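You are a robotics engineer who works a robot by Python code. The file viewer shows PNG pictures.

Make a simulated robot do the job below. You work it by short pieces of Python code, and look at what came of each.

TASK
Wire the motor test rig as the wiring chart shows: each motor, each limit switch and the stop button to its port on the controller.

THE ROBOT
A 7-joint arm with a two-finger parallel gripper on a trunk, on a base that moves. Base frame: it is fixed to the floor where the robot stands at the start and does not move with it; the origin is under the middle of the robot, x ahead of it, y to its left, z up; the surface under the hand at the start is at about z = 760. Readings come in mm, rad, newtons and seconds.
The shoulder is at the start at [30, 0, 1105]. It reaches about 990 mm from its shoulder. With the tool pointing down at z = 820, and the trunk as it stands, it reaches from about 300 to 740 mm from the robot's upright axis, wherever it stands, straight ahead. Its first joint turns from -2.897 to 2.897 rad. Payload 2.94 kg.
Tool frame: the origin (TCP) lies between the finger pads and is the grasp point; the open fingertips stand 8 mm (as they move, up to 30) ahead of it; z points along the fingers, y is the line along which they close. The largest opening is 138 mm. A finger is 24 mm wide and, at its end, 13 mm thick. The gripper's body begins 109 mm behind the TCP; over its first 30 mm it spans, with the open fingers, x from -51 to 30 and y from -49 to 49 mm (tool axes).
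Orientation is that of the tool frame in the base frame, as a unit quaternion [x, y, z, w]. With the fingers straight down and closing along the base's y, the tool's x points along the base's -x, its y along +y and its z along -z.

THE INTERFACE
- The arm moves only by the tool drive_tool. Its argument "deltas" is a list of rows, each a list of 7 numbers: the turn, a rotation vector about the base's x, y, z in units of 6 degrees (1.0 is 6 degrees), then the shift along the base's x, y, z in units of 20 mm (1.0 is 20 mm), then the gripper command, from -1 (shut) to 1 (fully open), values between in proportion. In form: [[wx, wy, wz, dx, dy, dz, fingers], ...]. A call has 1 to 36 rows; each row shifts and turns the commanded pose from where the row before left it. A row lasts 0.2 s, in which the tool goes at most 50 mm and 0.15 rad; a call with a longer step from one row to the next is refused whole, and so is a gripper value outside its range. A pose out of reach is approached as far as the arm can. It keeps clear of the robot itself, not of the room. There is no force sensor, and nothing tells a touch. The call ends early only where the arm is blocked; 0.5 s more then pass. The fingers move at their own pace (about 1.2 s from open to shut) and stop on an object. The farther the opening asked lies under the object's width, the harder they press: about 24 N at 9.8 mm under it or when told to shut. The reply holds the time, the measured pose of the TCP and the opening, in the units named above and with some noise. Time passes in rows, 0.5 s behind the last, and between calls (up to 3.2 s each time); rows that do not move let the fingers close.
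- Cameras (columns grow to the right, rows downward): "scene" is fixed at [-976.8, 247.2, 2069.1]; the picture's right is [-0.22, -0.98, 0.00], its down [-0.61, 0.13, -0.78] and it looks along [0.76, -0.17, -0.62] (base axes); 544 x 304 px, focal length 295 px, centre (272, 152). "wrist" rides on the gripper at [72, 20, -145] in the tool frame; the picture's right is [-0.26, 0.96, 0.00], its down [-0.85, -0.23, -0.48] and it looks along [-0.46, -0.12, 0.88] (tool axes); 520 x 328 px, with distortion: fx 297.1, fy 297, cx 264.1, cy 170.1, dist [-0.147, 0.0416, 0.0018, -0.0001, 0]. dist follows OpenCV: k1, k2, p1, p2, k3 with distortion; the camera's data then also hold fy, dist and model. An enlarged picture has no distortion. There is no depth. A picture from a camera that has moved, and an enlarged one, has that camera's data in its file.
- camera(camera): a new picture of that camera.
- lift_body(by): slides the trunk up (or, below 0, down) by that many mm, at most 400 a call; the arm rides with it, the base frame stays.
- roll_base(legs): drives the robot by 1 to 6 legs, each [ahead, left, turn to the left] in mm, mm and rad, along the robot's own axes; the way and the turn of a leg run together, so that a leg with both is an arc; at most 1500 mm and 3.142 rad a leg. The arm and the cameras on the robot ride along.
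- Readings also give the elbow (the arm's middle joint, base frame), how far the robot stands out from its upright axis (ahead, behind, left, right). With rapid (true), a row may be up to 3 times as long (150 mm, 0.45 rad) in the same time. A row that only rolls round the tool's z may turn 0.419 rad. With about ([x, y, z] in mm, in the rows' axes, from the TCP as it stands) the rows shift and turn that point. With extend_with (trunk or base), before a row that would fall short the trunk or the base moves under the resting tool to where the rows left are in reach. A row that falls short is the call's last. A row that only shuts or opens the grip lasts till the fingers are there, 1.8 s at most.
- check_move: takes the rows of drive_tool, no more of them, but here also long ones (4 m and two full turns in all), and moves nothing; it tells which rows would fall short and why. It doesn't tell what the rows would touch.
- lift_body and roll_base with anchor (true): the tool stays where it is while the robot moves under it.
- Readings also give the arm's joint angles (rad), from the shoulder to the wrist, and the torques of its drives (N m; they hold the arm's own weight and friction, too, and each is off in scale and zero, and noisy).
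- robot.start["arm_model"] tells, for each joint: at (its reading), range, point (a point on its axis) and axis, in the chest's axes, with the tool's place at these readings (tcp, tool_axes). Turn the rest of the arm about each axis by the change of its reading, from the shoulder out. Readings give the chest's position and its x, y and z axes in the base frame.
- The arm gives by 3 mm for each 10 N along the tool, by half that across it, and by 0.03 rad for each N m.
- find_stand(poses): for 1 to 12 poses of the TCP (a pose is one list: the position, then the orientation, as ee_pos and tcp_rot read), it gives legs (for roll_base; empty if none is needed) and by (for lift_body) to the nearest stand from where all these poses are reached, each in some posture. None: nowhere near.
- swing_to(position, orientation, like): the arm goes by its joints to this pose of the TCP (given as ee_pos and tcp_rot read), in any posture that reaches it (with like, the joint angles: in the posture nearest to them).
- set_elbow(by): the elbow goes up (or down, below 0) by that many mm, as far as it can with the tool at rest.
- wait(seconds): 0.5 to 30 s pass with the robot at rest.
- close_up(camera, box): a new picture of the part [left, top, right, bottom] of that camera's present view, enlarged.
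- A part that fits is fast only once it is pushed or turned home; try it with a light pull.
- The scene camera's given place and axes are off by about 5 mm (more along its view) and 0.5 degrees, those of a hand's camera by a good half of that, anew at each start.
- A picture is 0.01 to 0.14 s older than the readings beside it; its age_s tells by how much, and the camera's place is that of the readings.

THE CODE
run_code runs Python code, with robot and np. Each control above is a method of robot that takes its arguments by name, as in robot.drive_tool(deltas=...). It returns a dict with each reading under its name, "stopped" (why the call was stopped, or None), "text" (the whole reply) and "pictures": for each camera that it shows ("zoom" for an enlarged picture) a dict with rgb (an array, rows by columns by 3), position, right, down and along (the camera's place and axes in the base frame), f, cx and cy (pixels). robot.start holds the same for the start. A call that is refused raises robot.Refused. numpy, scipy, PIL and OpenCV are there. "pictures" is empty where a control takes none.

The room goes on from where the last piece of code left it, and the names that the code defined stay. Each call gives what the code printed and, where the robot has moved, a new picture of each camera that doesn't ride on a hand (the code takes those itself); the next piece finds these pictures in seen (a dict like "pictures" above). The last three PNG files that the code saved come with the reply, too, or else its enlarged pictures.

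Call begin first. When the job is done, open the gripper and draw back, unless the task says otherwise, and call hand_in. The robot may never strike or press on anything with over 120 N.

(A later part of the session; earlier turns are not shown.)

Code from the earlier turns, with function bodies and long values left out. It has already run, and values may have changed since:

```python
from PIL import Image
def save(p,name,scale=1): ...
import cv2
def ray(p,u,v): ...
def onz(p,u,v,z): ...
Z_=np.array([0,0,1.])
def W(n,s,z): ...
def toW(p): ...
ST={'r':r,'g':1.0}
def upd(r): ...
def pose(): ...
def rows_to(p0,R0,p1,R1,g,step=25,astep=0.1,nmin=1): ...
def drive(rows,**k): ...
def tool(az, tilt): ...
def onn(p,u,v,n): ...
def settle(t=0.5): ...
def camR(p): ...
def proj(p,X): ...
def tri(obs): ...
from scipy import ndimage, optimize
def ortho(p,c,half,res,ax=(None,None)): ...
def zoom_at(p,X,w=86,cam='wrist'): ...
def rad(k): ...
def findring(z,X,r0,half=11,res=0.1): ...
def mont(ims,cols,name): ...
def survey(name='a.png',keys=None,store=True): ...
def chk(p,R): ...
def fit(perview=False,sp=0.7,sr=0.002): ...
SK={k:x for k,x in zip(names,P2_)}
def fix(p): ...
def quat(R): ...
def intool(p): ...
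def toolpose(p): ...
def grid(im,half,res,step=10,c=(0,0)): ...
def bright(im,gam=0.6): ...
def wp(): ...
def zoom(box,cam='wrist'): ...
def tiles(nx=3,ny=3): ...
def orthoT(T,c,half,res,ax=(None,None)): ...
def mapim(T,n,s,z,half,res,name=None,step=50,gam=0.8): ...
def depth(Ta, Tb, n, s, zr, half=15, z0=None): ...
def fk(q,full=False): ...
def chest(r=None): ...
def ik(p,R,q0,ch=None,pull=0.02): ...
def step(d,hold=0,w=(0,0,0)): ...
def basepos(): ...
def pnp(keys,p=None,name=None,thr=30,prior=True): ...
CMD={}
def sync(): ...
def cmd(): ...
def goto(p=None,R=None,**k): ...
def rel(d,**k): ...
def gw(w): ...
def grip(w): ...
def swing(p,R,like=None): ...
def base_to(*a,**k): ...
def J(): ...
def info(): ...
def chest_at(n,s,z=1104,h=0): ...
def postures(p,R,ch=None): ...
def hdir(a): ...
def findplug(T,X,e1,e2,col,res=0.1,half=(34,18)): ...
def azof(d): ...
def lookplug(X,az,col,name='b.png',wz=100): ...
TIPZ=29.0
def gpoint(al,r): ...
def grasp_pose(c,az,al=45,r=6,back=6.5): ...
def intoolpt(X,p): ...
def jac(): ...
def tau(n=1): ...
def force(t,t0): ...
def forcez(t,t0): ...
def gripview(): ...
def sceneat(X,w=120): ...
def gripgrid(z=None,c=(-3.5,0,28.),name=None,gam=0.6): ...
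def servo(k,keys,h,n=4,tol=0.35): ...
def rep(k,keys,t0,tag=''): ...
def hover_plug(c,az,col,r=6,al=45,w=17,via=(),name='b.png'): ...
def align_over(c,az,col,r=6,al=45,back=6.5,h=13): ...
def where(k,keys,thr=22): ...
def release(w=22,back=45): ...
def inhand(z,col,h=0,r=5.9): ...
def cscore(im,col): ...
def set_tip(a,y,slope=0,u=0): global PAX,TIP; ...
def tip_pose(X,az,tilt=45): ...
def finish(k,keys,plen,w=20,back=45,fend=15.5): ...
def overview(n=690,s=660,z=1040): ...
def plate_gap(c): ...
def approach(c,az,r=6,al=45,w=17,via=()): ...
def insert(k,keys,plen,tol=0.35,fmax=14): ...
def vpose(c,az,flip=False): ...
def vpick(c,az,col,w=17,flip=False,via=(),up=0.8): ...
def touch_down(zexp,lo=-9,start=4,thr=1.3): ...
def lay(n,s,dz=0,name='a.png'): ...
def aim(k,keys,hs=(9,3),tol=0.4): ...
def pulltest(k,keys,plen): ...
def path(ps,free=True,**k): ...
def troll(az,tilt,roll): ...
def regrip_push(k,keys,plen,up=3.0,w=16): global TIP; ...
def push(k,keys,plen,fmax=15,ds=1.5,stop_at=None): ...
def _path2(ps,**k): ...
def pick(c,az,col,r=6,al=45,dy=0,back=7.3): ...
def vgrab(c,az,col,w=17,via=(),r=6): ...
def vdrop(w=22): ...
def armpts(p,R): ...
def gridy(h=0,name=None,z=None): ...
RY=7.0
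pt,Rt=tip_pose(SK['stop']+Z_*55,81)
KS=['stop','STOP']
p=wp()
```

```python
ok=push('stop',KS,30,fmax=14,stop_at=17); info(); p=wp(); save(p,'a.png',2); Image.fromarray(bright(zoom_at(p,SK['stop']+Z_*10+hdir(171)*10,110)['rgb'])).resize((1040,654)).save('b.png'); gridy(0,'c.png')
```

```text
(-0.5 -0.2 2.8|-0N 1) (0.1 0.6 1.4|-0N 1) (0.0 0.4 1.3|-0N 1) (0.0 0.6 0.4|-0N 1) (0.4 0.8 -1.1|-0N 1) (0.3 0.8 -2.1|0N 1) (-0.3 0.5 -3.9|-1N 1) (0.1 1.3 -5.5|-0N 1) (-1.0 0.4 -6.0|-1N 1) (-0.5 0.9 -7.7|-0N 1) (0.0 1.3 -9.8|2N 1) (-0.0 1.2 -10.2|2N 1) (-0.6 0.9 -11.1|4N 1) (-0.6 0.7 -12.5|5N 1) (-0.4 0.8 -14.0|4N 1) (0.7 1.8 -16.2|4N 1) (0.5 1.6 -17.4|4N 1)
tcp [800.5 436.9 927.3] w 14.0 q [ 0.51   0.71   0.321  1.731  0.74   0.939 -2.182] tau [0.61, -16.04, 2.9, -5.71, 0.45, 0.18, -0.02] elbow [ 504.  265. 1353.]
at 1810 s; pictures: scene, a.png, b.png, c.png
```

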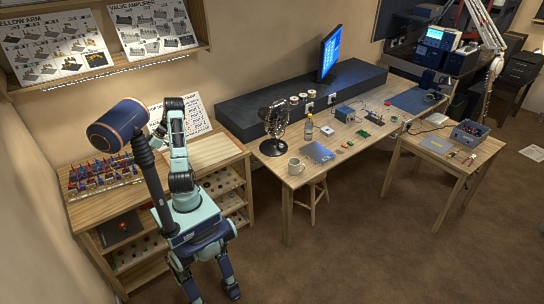

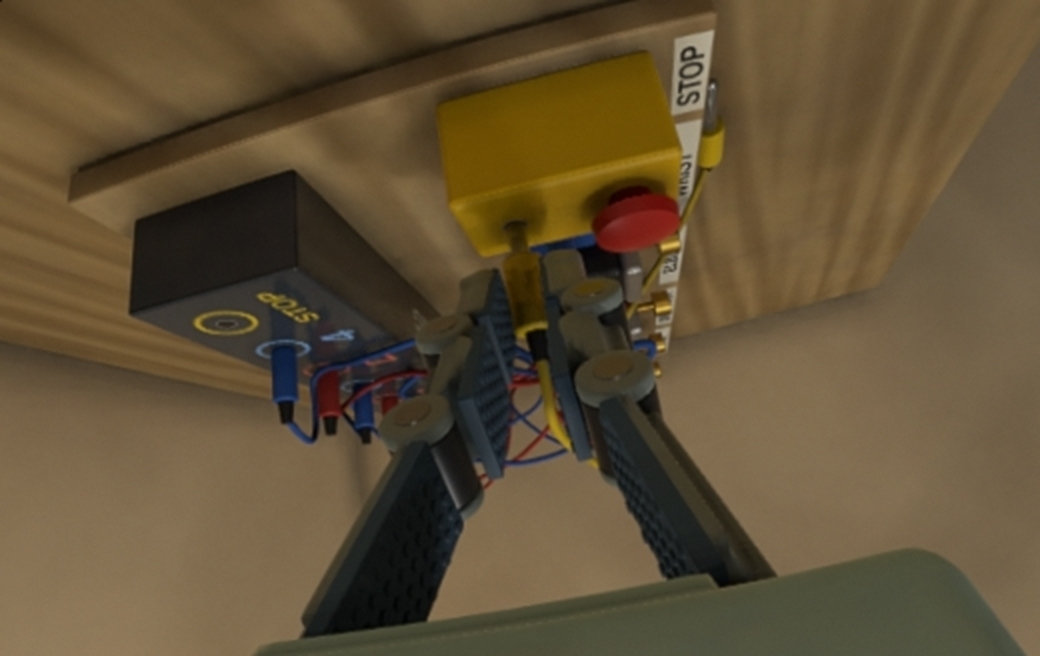

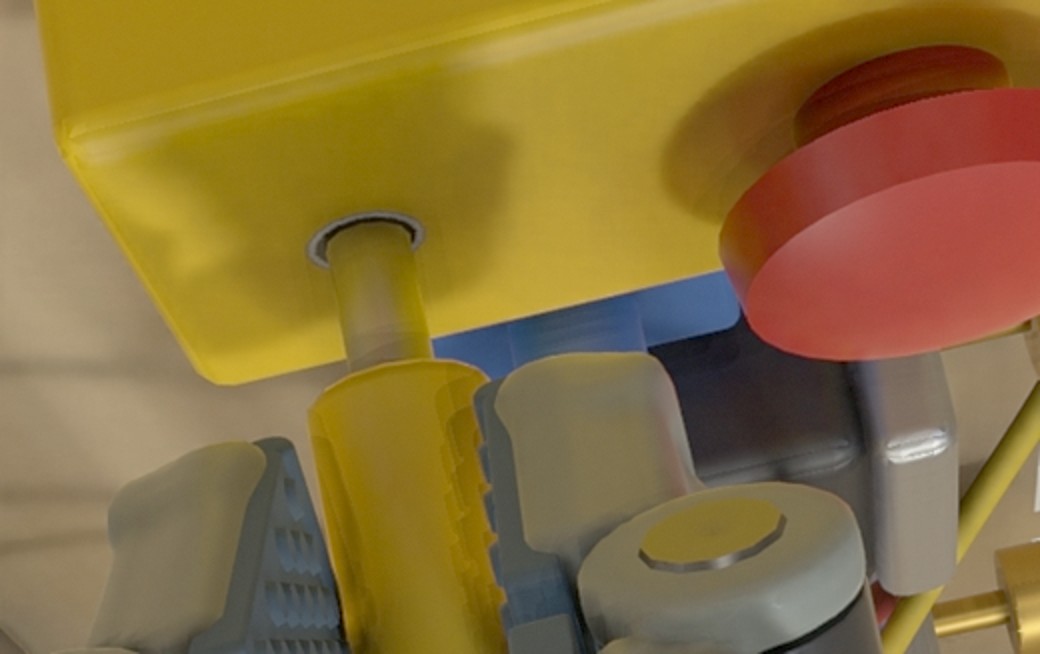

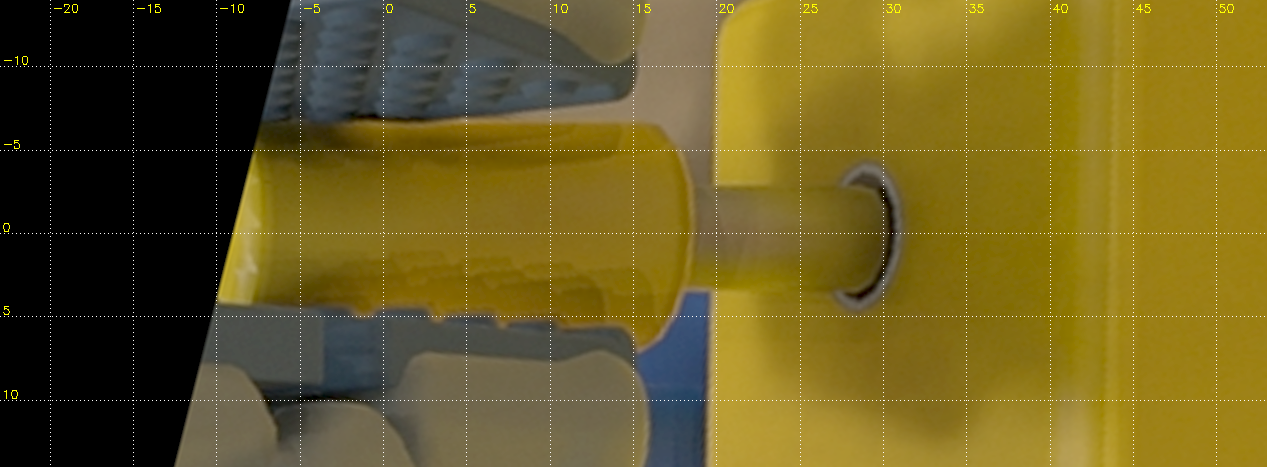

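```python
def push_on(k,keys,plen,fmax=14,ds=1.5):
    kn=[x for x in keys if x!=k]; t0=ST['t0']; f=force(tau(1),t0); log=[]; ok=False
    for i in range(40):
        lat=np.zeros(3); lat[:2]=np.clip(0.15*f[:2],-.5,.5)*(np.abs(f[:2])>2)
        rel(lat-Z_*ds,free=False); t=tau(1); f=force(t,t0); fz=forcez(t,t0); d,e,Rt=where(k,kn)
        w=toW(d); log.append('(%.1f %.1f %.1f|%.0fN %d)'%(w[0],w[1],w[2],fz,len(e)))
        if d[2]<-plen+0.8 and fz>fmax-1: ok=True; break
        if fz>fmax+2 or d[2]<-plen-1.5: print('limit'); break
    print(' '.join(log)); return ok
print(push_on('stop',KS,30)); info(); p=wp(); Image.fromarray(bright(zoom_at(p,SK['stop']+Z_*10+hdir(171)*10,110)['rgb'])).resize((1040,654)).save('b.png'); gridy(0,'c.png')
```

```text
(0.5 1.6 -17.5|6N 1) (0.6 1.5 -18.4|8N 1) (0.0 1.0 -19.2|11N 1) (0.1 1.0 -19.0|11N 1) (0.4 1.0 -21.7|10N 1) (-0.0 0.7 -23.0|10N 1) (0.3 1.0 -24.2|11N 1) (0.4 1.1 -26.9|10N 1) (0.5 1.0 -27.1|11N 1) (0.9 1.4 -30.0|8N 1) (1.0 1.4 -30.1|9N 1) (-0.4 0.2 -29.7|14N 1)
True
tcp [799.9 437.3 914.1] w 14.0 q [ 0.52   0.742  0.33   1.735  0.75   0.918 -2.215] tau [0.14, -11.53, 1.41, -2.13, -1.12, -0.62, 0.05] elbow [ 512.  258. 1346.]
at 1816 s; pictures: scene, b.png, c.png
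```

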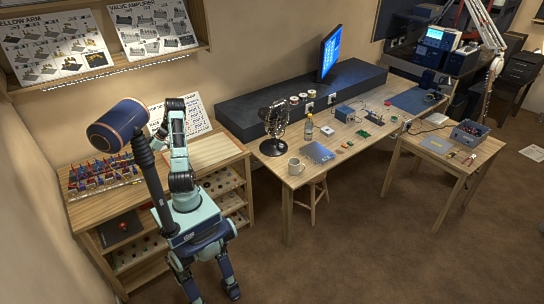

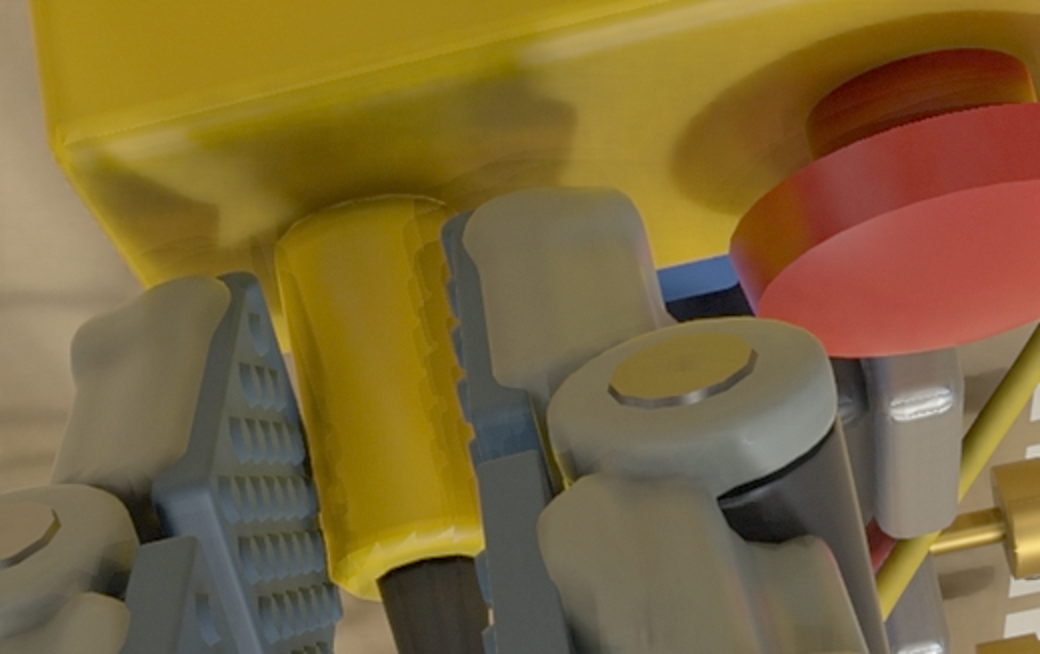

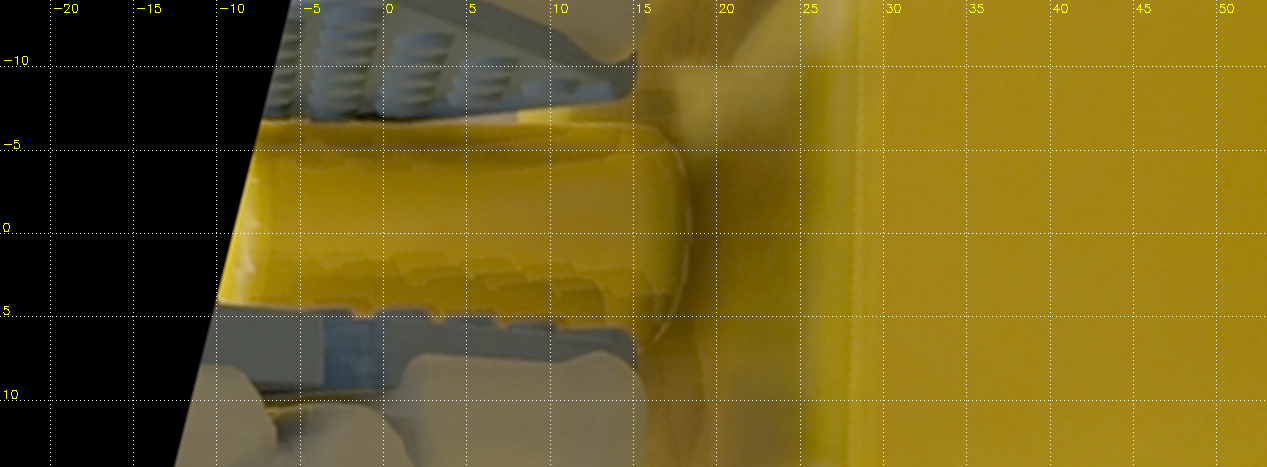

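```python
im=finish('stop',KS,30,w=18.5,fend=15.3); Image.fromarray(im).resize((1040,654)).save('a.png'); info()
path([(W(790,390,1010),tool(78,38)),(W(730,450,1060),tool(45,15))],step=14,astep=0.08)
goto(W(690,510,1040),tool(0,-5),g=gw(138)); settle(); T=tiles(2,2); mapim(T,740,510,829,(180,150),0.33,'c.png'); info()
```

```text
cmd -37.6 [ -0.48   0.28 -29.93] F [ 1.5 -1.3 16.1] Fz 15.0
 pull -2.2 N: depth -29.93 -> -29.87
 rest 3.0
tcp [794.7 405.8 946.5] w 18.6 q [ 0.562  0.682  0.311  1.716  0.71   1.011 -2.182] tau [0.46, -18.04, 3.36, -6.8, 0.87, 0.67, 0.06] elbow [ 493.  254. 1361.]
tcp [ 689.2  510.4 1038.5] w 137.9 q [-0.168  0.286  0.14   1.759 -0.016  1.185  0.319] tau [0.92, -14.65, 0.85, -8.02, 0.04, 0.13, 0.0] elbow [ 404.  404. 1436.]
at 1827 s; pictures: scene, a.png, c.png
```

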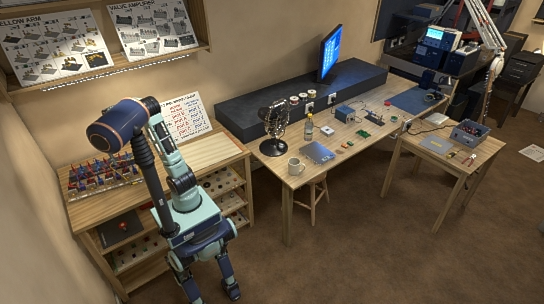

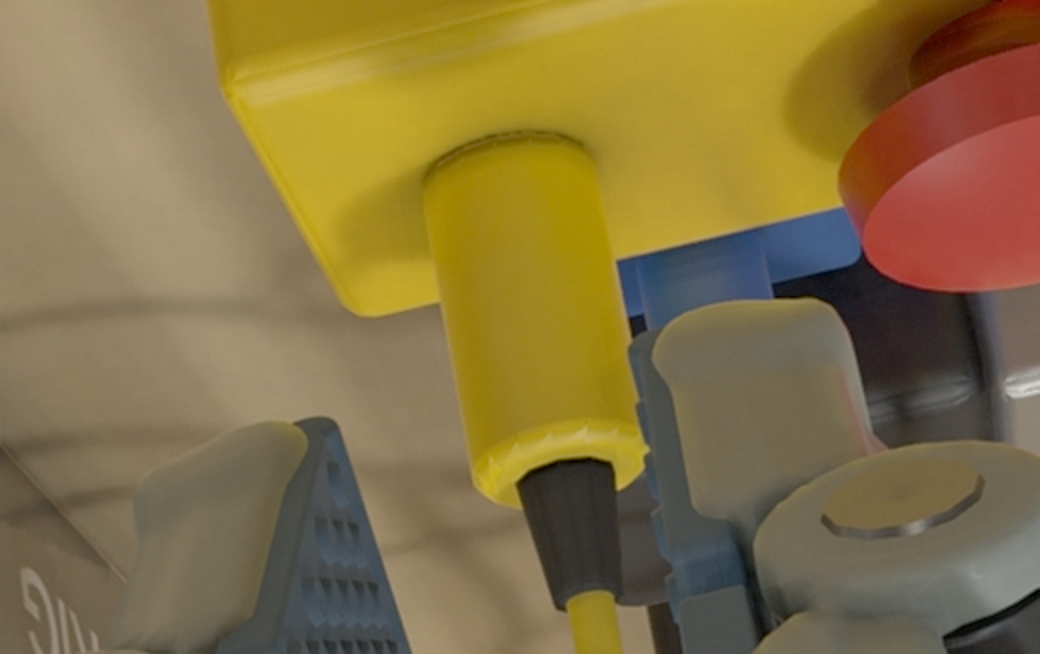

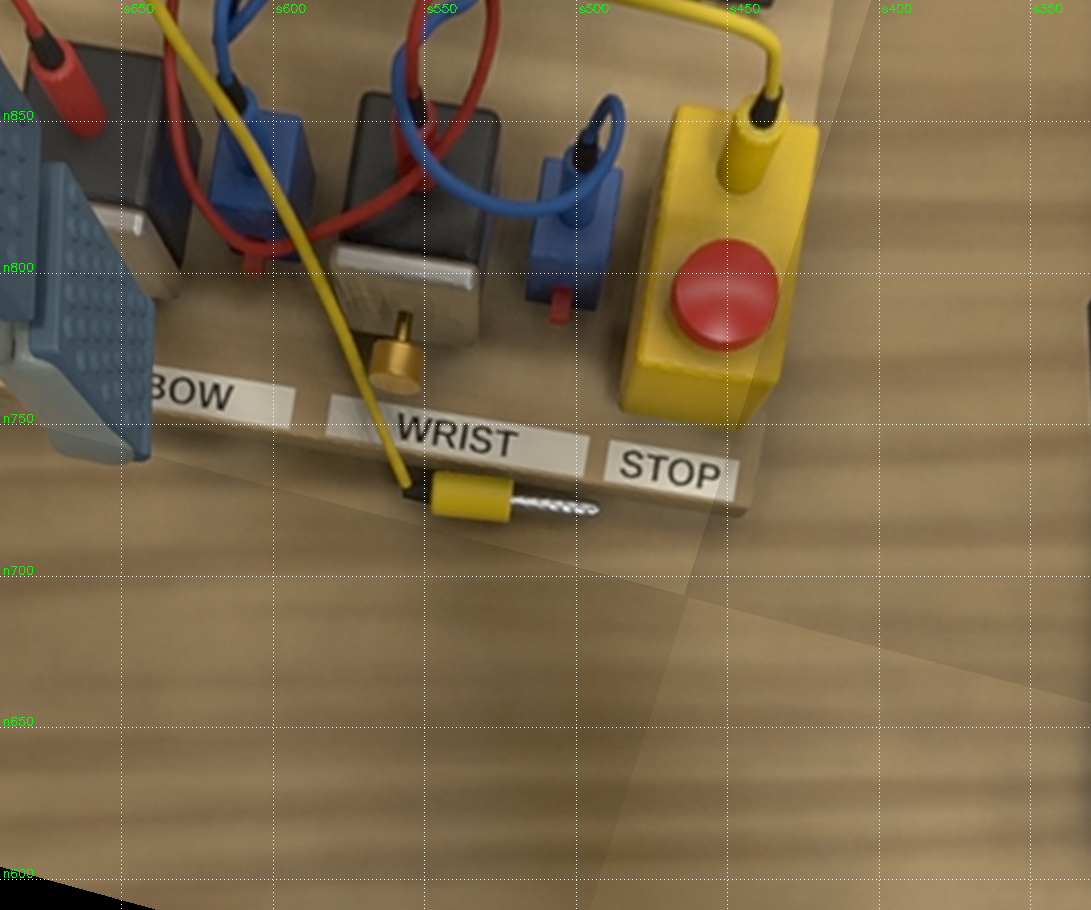

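```python
X0=W(750,565,850)
pA=wp(); zA=zoom_at(pA,X0,110)
goto(W(715,540,980),tool(100,15),astep=0.09); settle(); pB=wp(); zB=zoom_at(pB,X0,170)
def ycable(z):
    im=cv2.GaussianBlur(z['rgb'],(0,0),1); return (cscore(im,'y')>0)&(im.max(2)>25)
mA,mB=ycable(zA),ycable(zB)
from scipy.ndimage import distance_transform_edt as edt
dA,dB=edt(mA)-edt(~mA),edt(mB)-edt(~mB)
res=[]
for zz in np.arange(836,895,4.):
    nn,ss=np.meshgrid(np.arange(722,830,0.5),np.arange(552,620,0.5)); P=np.array([W(a,b,zz) for a,b in zip(nn.ravel(),ss.ravel())])
    sc=0
    for z,dd in ((zA,dA),(zB,dB)):
        uv=proj(z,P); sc=sc+ndimage.map_coordinates(dd,[uv[:,1],uv[:,0]],order=1,cval=-50)
    k=np.argmax(sc); res.append((nn.ravel()[k],ss.ravel()[k],zz,round(sc[k],1)))
print(np.array(res))
mont([bright(zA['rgb']),bright(zB['rgb'])],2,'a.png'); save(pB,'b.png',2)
```

```text
[[733.  557.5 836.   14.9]
 [766.  564.  840.   15.6]
 [766.  562.5 844.   17. ]
 [759.5 569.5 848.   16.1]
 [759.5 555.5 852.   15.1]
 [758.5 554.  856.   18.7]
 [759.  562.  860.   17.1]
 [758.  561.  864.   20. ]
 [758.  560.  868.   14.9]
 [753.5 561.  872.   17.1]
 [753.5 560.  876.   17.4]
 [754.  558.5 880.   15.2]
 [786.  583.5 884.   14. ]
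 [750.5 552.  888.    8.3]
 [755.  554.  892.    8.4]]
at 1831 s; pictures: scene, a.png, b.png
```

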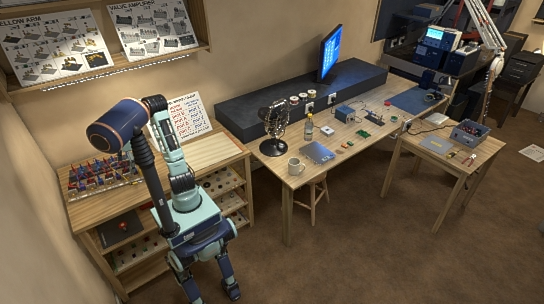

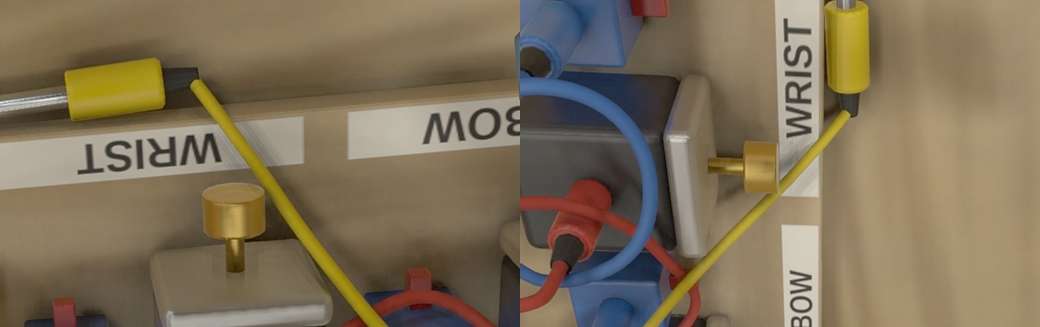

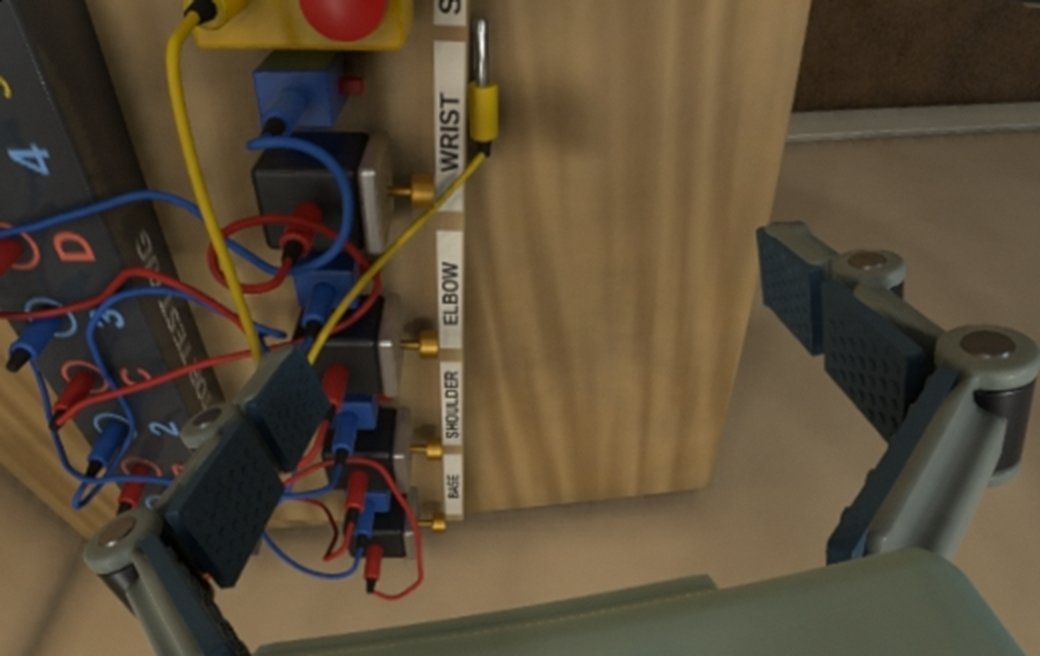

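```python
def rayof(z,u,v):
    d=z['along']+z['right']*(u-z['cx'])/z['f']+z['down']*(v-z['cy'])/z['f']; return d/np.linalg.norm(d)
nA=np.cross(rayof(zA,197,83),rayof(zA,380,327)); nA/=np.linalg.norm(nA)
for u,v in ((328,113),(300,143),(260,187),(200,250),(130,325)):
    d=rayof(zB,u,v); t=((zA['position']-zB['position'])@nA)/(d@nA); print(toW(zB['position']+t*d).round(1))
def tri(z1,p1,z2,p2):
    d1,d2=rayof(z1,*p1),rayof(z2,*p2); A=np.stack([d1,-d2],1); t=np.linalg.lstsq(A,z2['position']-z1['position'],rcond=None)[0]
    a,b=z1['position']+t[0]*d1,z2['position']+t[1]*d2; return toW((a+b)/2).round(1),round(np.linalg.norm(a-b),1)
print('label corner',tri(zA,(303,117),zB,(819-520,197)),'knob',tri(zA,(234,196),zB,(777-520,167)))
```

```text
[728.4 555.8 831.1]
[738.6 560.8 840.6]
[752.7 567.8 854.5]
[773.1 577.7 872.8]
[795.5 588.8 893.8]
label corner (array([742.3, 580.6, 841.5]), np.float64(0.7)) knob (array([751.8, 557.3, 861.3]), np.float64(1.2))
at 1831 s; pictures: none, as the robot has not moved
```

```python
E=W(738.6,560.8,840.6); dA_=hdir(-9.3); lA=hdir(80.7)
Rg=tool(-9.3,0); tipc=E+dA_*-1.5+lA*5+Z_*0; pg=tipc-Rg@np.array([0,0.3,TIPZ])
path([(W(700,550,1000),tool(45,5)),(pg+Z_*110-dA_*25,Rg),(pg+Z_*36,Rg)],g=gw(14),step=12,astep=0.09); settle(); info()
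z=zoom([170,80,360,200]); save(z,'a.png',2)
for nm,X in (('knob',W(751.8,557.3,861.3)),('E',E),('c2',W(748,565.5,850))): print(nm,intoolpt(X,z).round(1),proj(z,X)[0].round(0)*2)
```

```text
tcp [737.2 567.3 903.9] w 14.1 q [-0.328  0.569  0.059  1.745 -0.047  0.833  0.586] tau [0.36, -18.22, 0.65, -7.25, 0.01, 0.02, 0.03] elbow [ 482.  451. 1386.]
knob [-16.6  -7.6  42.9] [492. 448.]
E [-3.  -6.2 63.6] [478. 300.]
c2 [-11.5  -0.1  54.1] [534. 368.]
at 1838 s; pictures: scene, a.png
```

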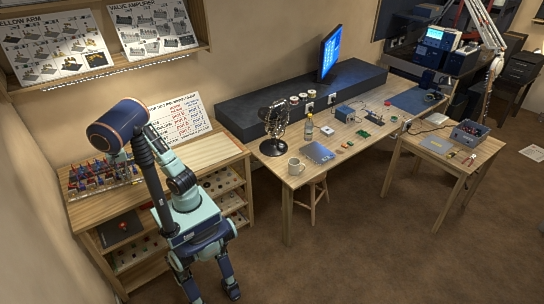

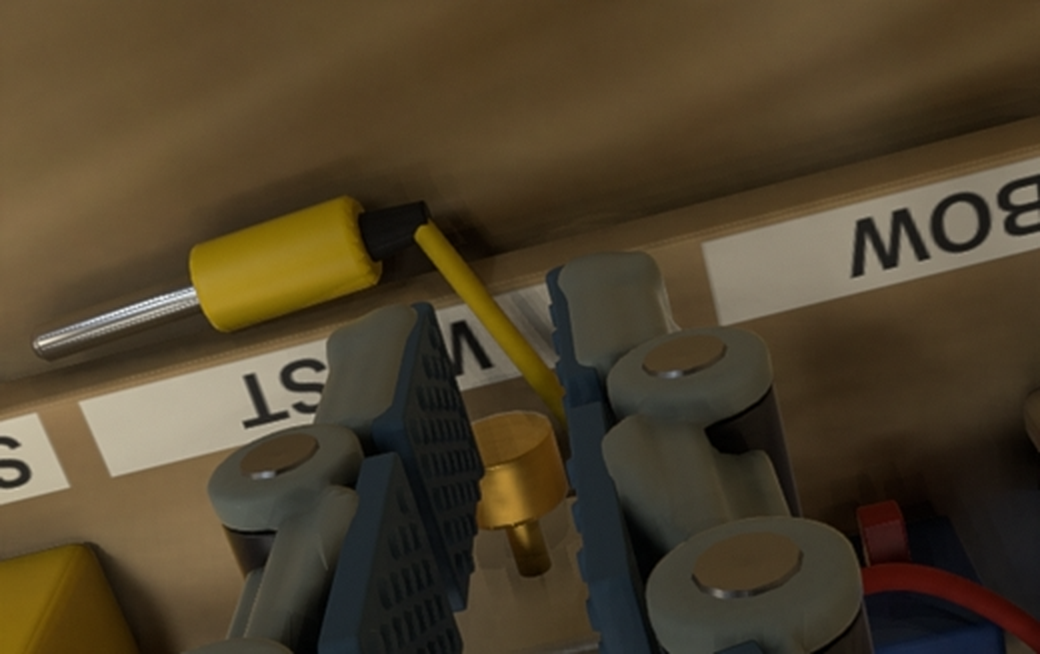

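```python
rel(dA_*1.5-lA*0.5)
h=touch_down(pg[2],start=4,lo=-7,thr=1.2); z=zoom([170,80,360,200]); save(z,'a.png',2); info()
if h<3:
    rel([0,0,1.5]); w=grip(0); print(w); z=zoom([170,80,360,200]); save(z,'b.png',2); ST['vz']=CMD['p'][2]
```

```text
touch at -2.8 [-0.2, -0.6, 0.2, -0.1, -0.6, -0.1, 0.5, -0.1, 0.4, 0.4, -0.5, 0.1, 0.2, 0.1, 0.2, -0.1, -0.8, 0.2, 1.3]
tcp [737.9 564.3 867.1] w 13.5 q [-0.328  0.632  0.054  1.765 -0.051  0.749  0.585] tau [0.58, -17.99, 0.81, -6.41, -0.01, -0.04, 0.01] elbow [ 499.  460. 1372.]
2.6
at 1853 s; pictures: scene, a.png, b.png
```

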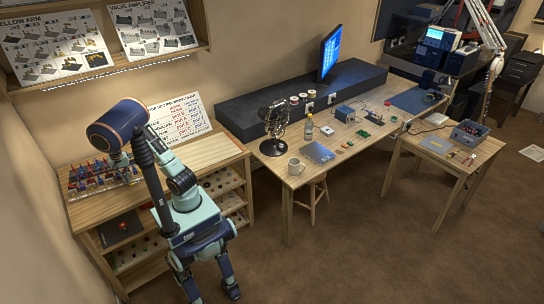

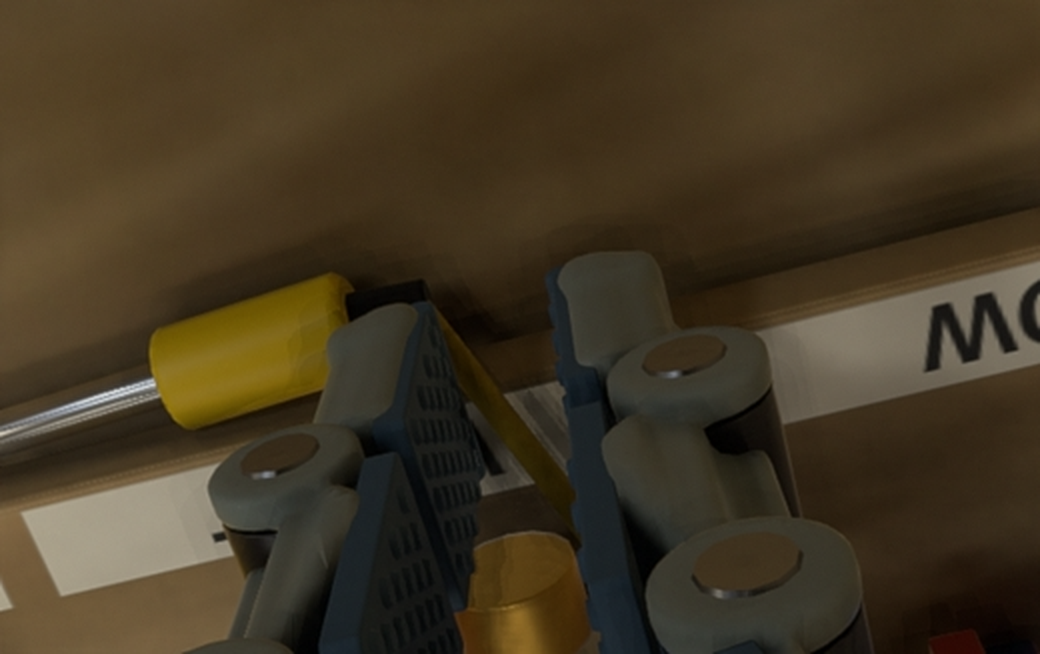

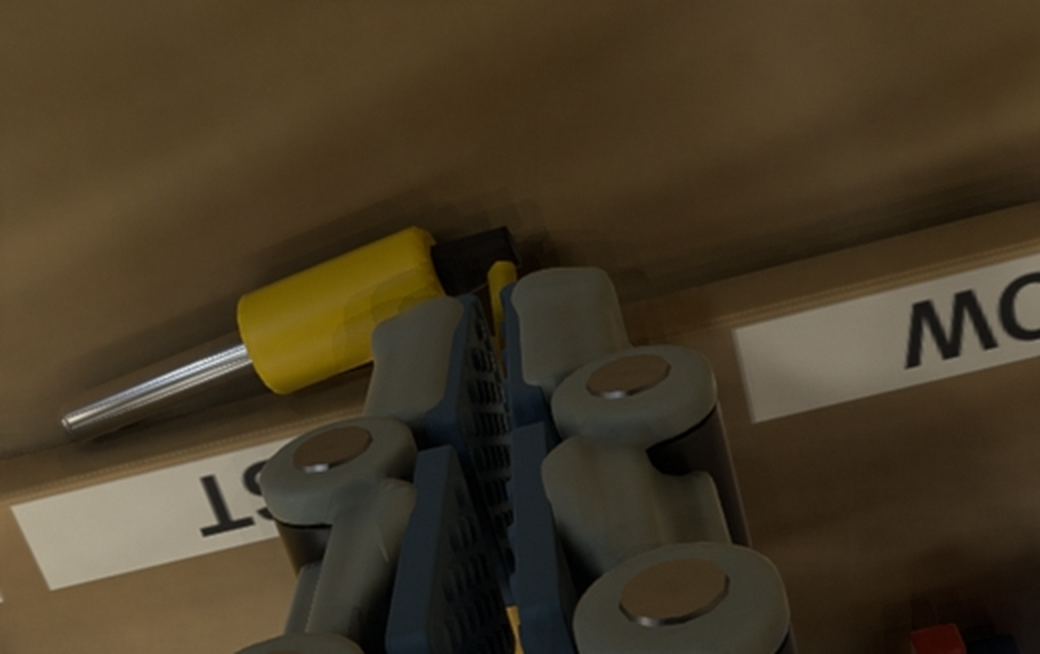

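```python
z0=ST['vz']
path([(W(728,566,z0+2),None),(W(690,572,z0+2),None),(W(665,590,z0+1),None),(W(663,610,z0),None),(W(668,618,z0-3),None)],step=4); settle(1.0)
save(wp(),'a.png',2); save(sceneat(W(740,560,880),90),'b.png',2); info()
```

```text
tcp [668.9 617.2 864.3] w 2.6 q [-0.483  0.557  0.061  1.915 -0.054  0.675  0.75 ] tau [0.58, -17.04, 0.79, -6.23, 0.01, -0.02, 0.04] elbow [ 464.  484. 1390.]
at 1860 s; pictures: scene, a.png, b.png
```

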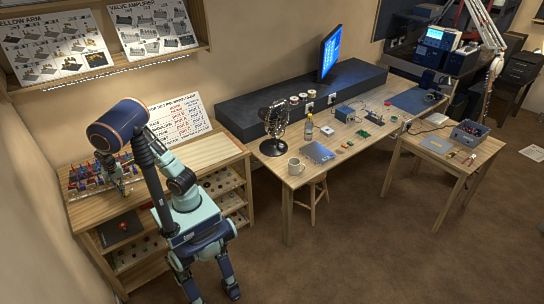

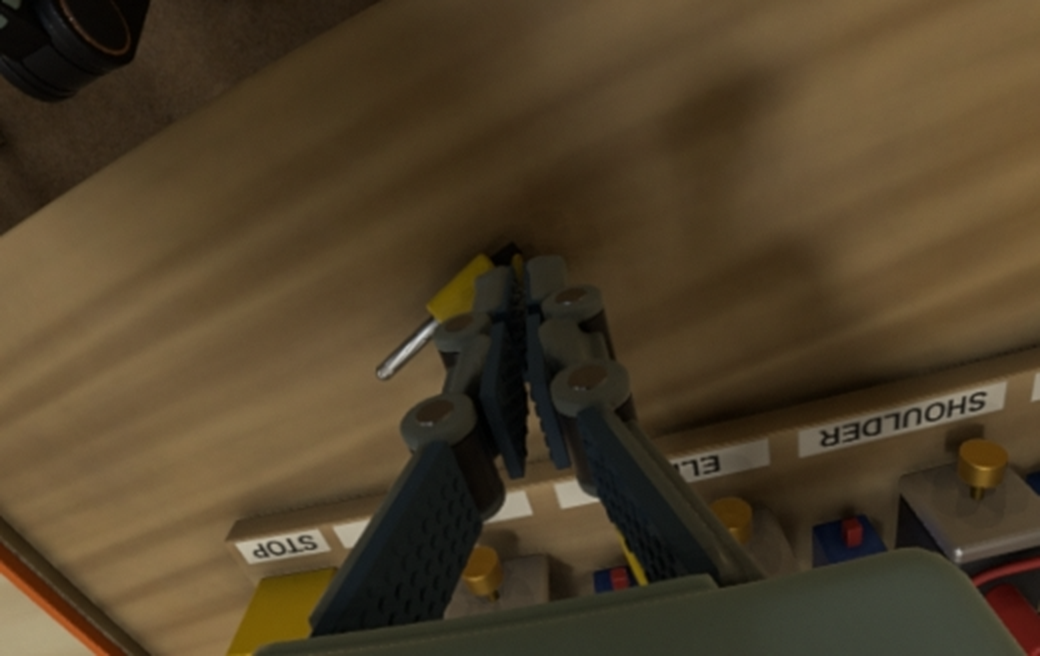

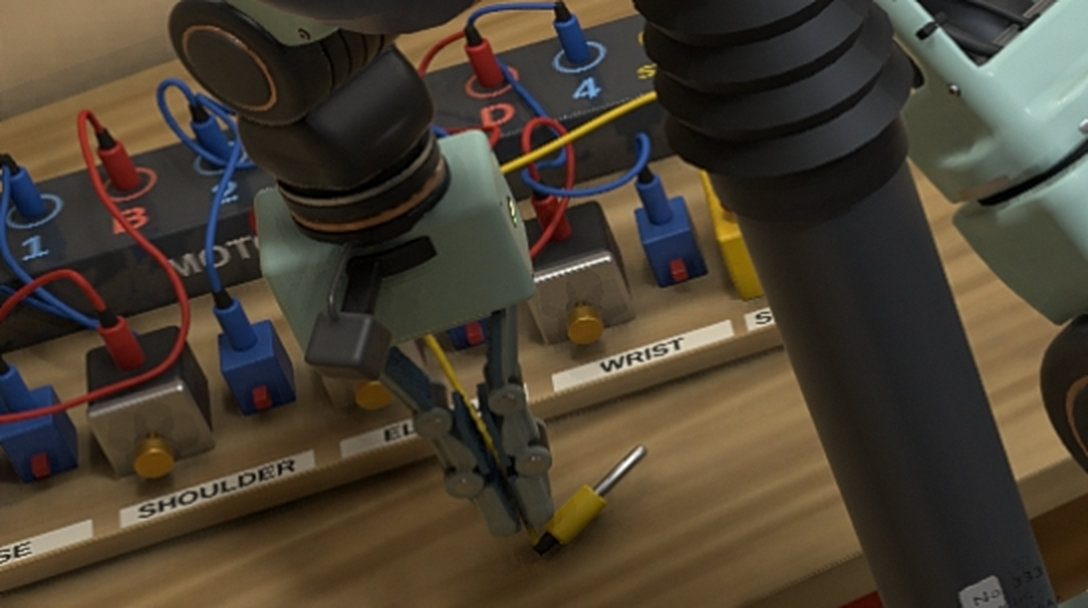

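```python
path([(W(674,595,z0-3),tool(-18,0)),(W(678,578,z0-4),tool(-25,0))],step=4); settle(1.0); save(wp(),'a.png',2)
grip(12); settle(1.0); save(wp(),'b.png',2)
rel(Z_*25-hdir(-9)*22,step=6); goto(W(650,545,990),tool(0,-5),g=gw(60),step=12); settle(2.0)
p=wp(); z=zoom_at(p,W(690,555,829),190); mapim([p,z],700,555,829,(110,80),0.22,'c.png',step=25)
```

```text
at 1871 s; pictures: scene, a.png, b.png, c.png
```

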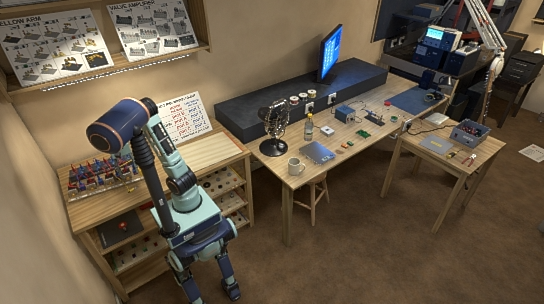

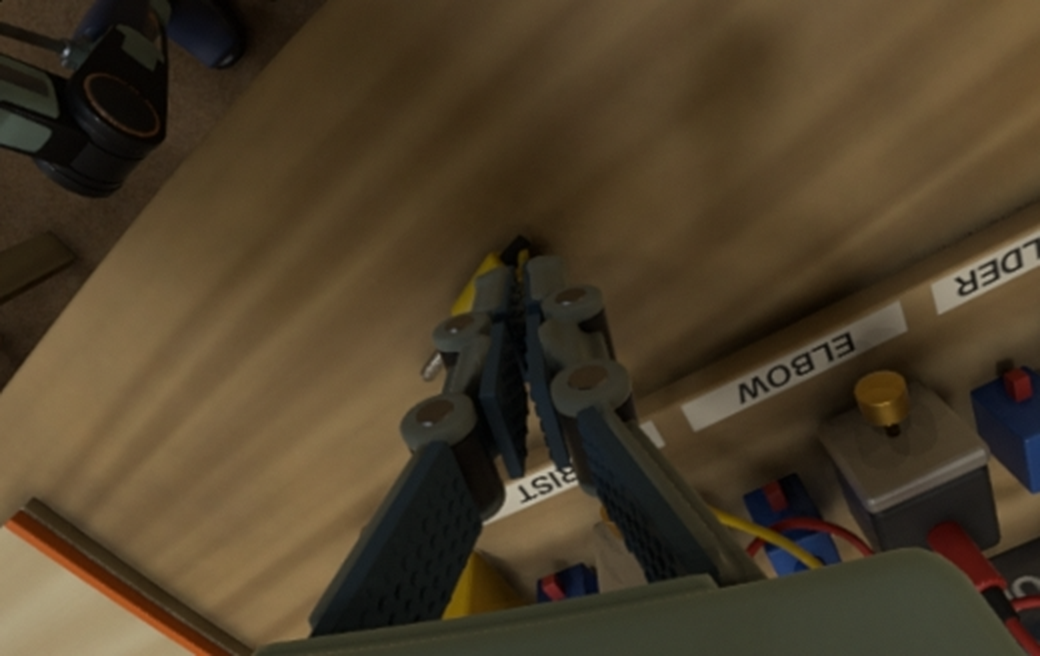

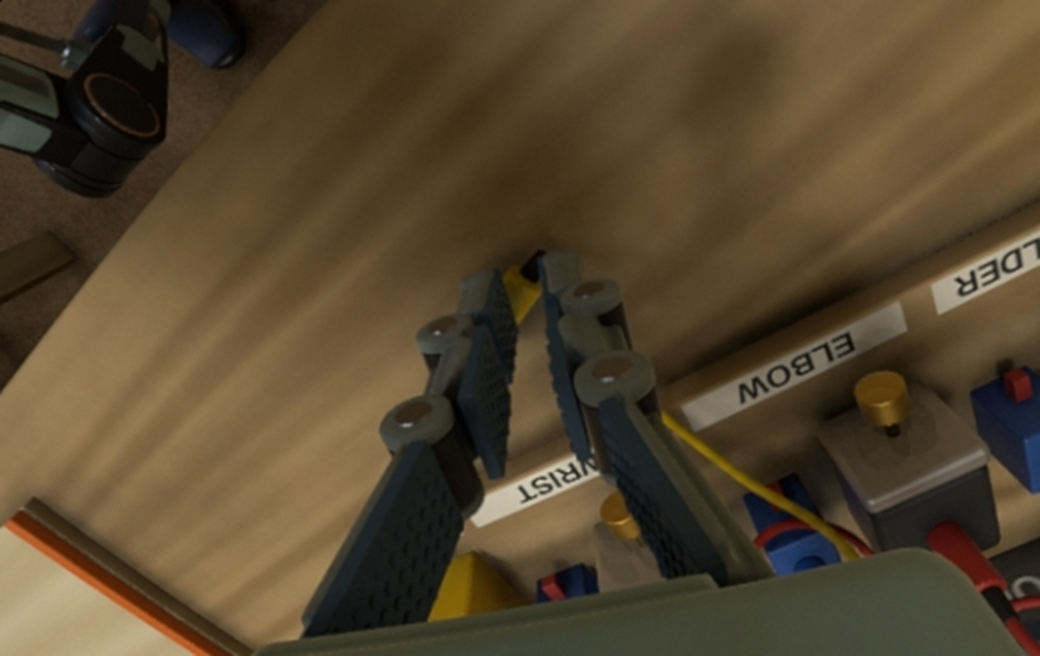

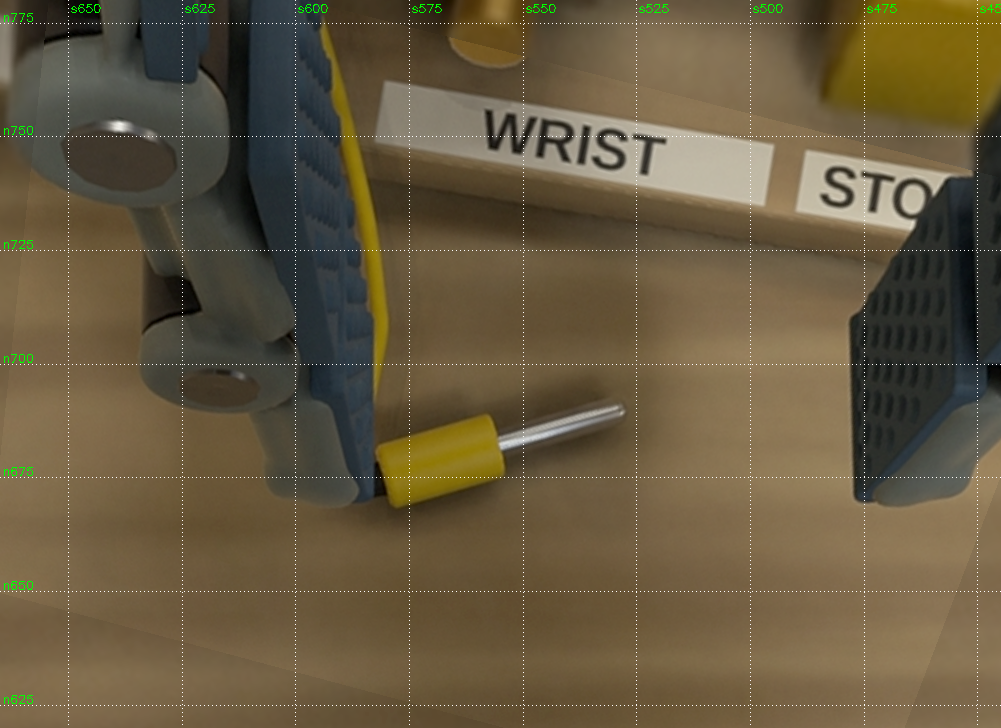

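```python
grip(138); c,a,L,D,z,im=lookplug(W(679,568,829),-73,'y','b.png',wz=130); az=azof(a)
pg,Rg=vpose(c+a*8,az); pg=pg-Z_*0.5
path([(W(670,560,990),tool(50,0)),(pg+Z_*70,Rg)],g=gw(20),step=15,astep=0.09); goto(pg+Z_*17,step=8); settle()
z=zoom([170,70,360,190]); save(z,'a.png',2); c2,a2,L,D,_,_=lookplug(c,az,'y','b.png',wz=130); print(intoolpt(c2,z).round(1)); info()
```

```text
plug [678.5 568.  829. ] az -74.0 L 27.5 D 15.20
plug [677.9 569.7 829. ] az -81.0 L 35.8 D 16.43
[-10.   -0.5  40.7]
tcp [680.  560.1 869.8] w 19.9 q [-0.131  0.538  0.337  1.974 -0.279  0.672 -1.197] tau [0.56, -16.7, 2.2, -6.08, -0.02, -0.08, 0.04] elbow [ 481.  420. 1392.]
at 1879 s; pictures: scene, a.png, b.png
```

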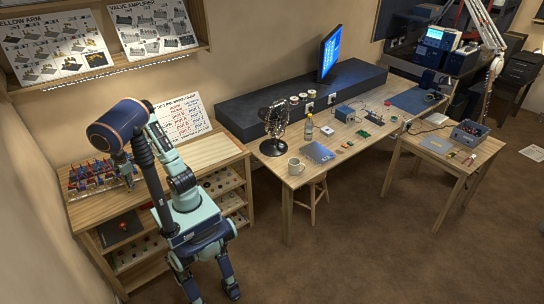

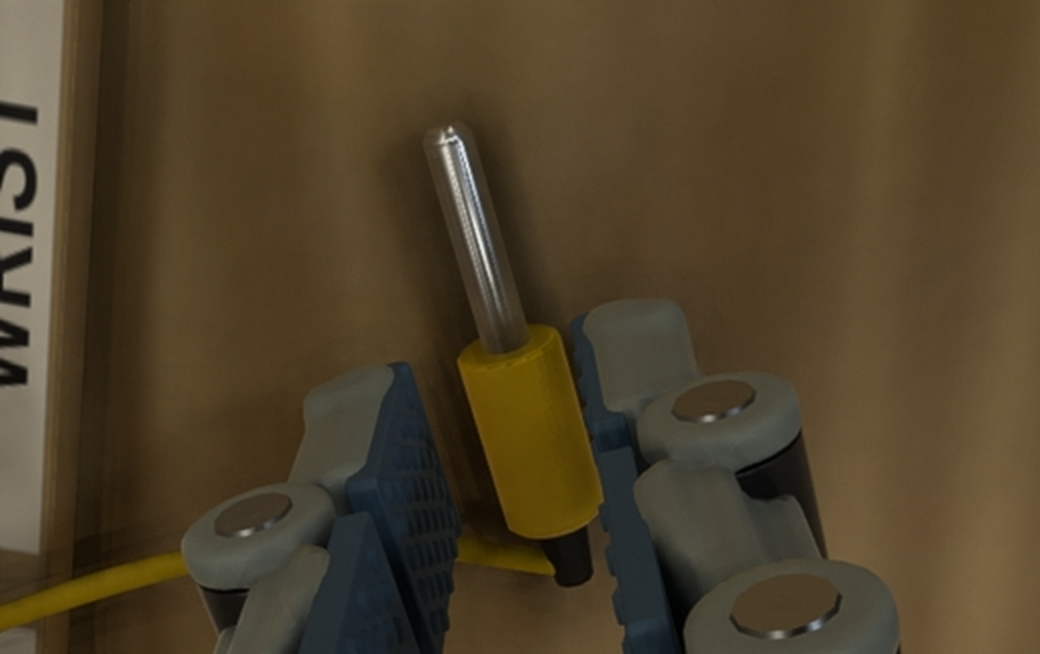

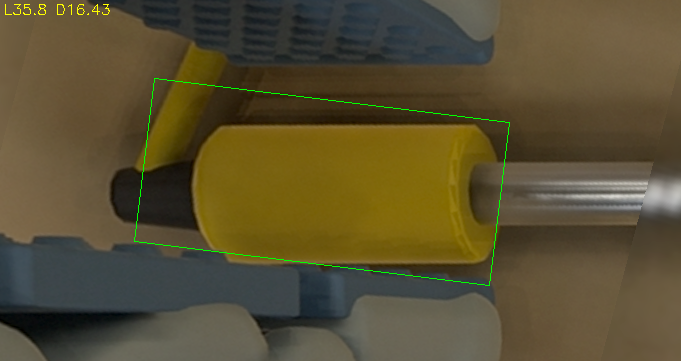

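```python
rel(Rg[:,1]*0.6); h=touch_down(pg[2],start=4,lo=-7,thr=1.2); print(h); assert h<1.5
rel([0,0,1.8]); w=grip(0); ST['vz']=CMD['p'][2]; z0=ST['vz']; print(w); assert w>12
path([(W(680,560,z0+10),None),(W(668,520,z0+12),tool(80,0)),(W(660,490,z0+10),tool(58,0))],step=6,astep=0.06); settle(1.5)
vdrop(22); goto(W(650,490,990),tool(20,-5),g=gw(138),step=12); settle(2.0)
p=wp(); z=zoom_at(p,W(690,510,829),200); mapim([p,z],700,510,829,(110,80),0.22,'c.png',step=25)
```

```text
touch at -4.1 [0.3, 0.2, 0.4, -1.4, 0.7, -0.5, -0.1, 0.5, -0.3, 0.8, -0.4, 1.1, 2.3]
-4.059999999999945
14.0
 touch at 0.1 [0.2, -0.3, -0.2, 0.0, -0.1, 1.6]
at 1907 s; pictures: scene, c.png
```

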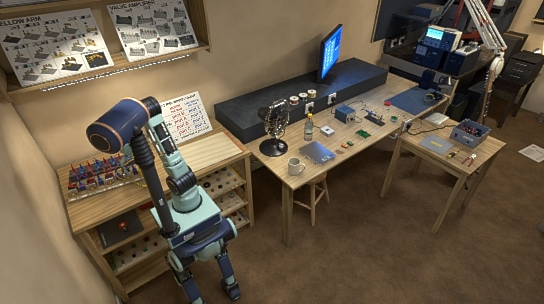

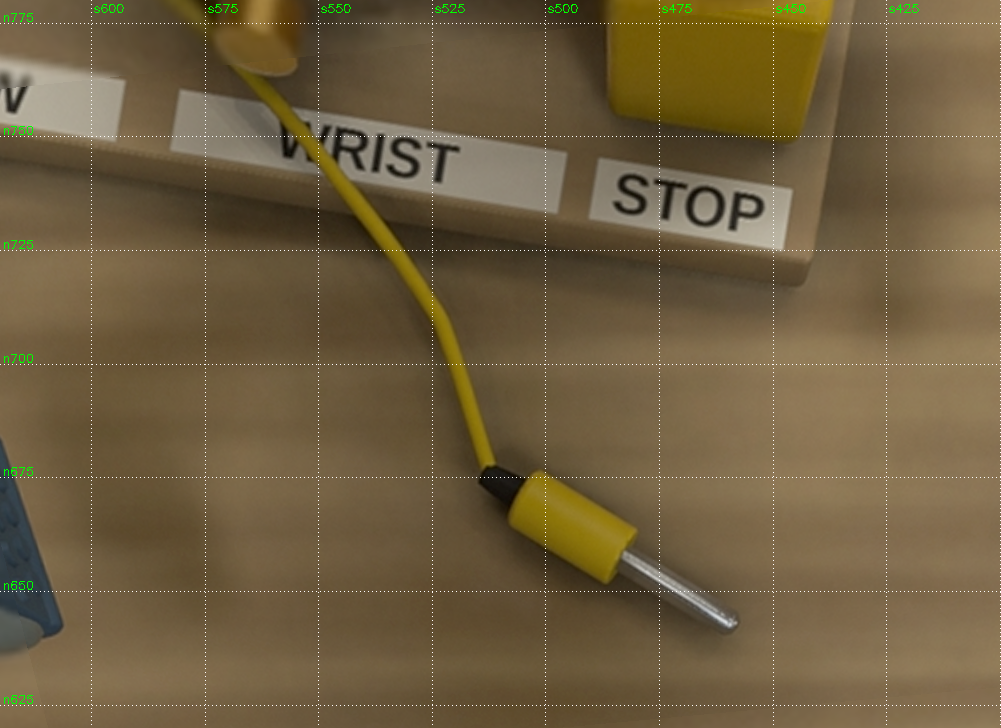

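```python
c,a,L,D,z,im=lookplug(W(664,494,829),-122,'y','b.png',wz=130); az=azof(a)+4
pg,Rg=grasp_pose(c,az,45,RY); armpts(pg,Rg)
approach(c,az,RY,45,21,via=[(W(660,510,1000),tool(55,-20))]); settle(); info(); save(sceneat(W(760,580,900),80),'b.png',2)
pg,Rg=align_over(c,az,'y',RY,45,7.8,h=17)
m,im=inhand(gripview(),'y',17+2-(RY-6),RY-.1); print(m); mont([im,gridy(19)],1,'a.png'); save(sceneat(W(760,580,900),80),'c.png',2)
```

```text
plug [664.2 494.4 829. ] az -121.6 L 28.1 D 14.60
q [-0.49  0.97  0.08  1.44 -0.42  1.48 -0.31] err 0.0 [[547.0, 532.0, 1278.0], [631.0, 588.0, 1219.0], [762.0, 681.0, 1043.0], [739.0, 637.0, 994.0]]
tcp [674.7 515.6 923.1] w 20.7 q [-0.506  0.848  0.066  1.431 -0.403  1.59  -0.367] tau [0.4, -20.99, 0.72, -5.99, -0.44, 1.22, 0.03] elbow [ 526.  525. 1317.]
{'apex': np.float64(17.08), 'rear': np.float64(-13.16), 'y': np.float64(1.36), 'slope': np.float64(0.07)}
at 1914 s; pictures: scene, b.png, a.png, c.png
```

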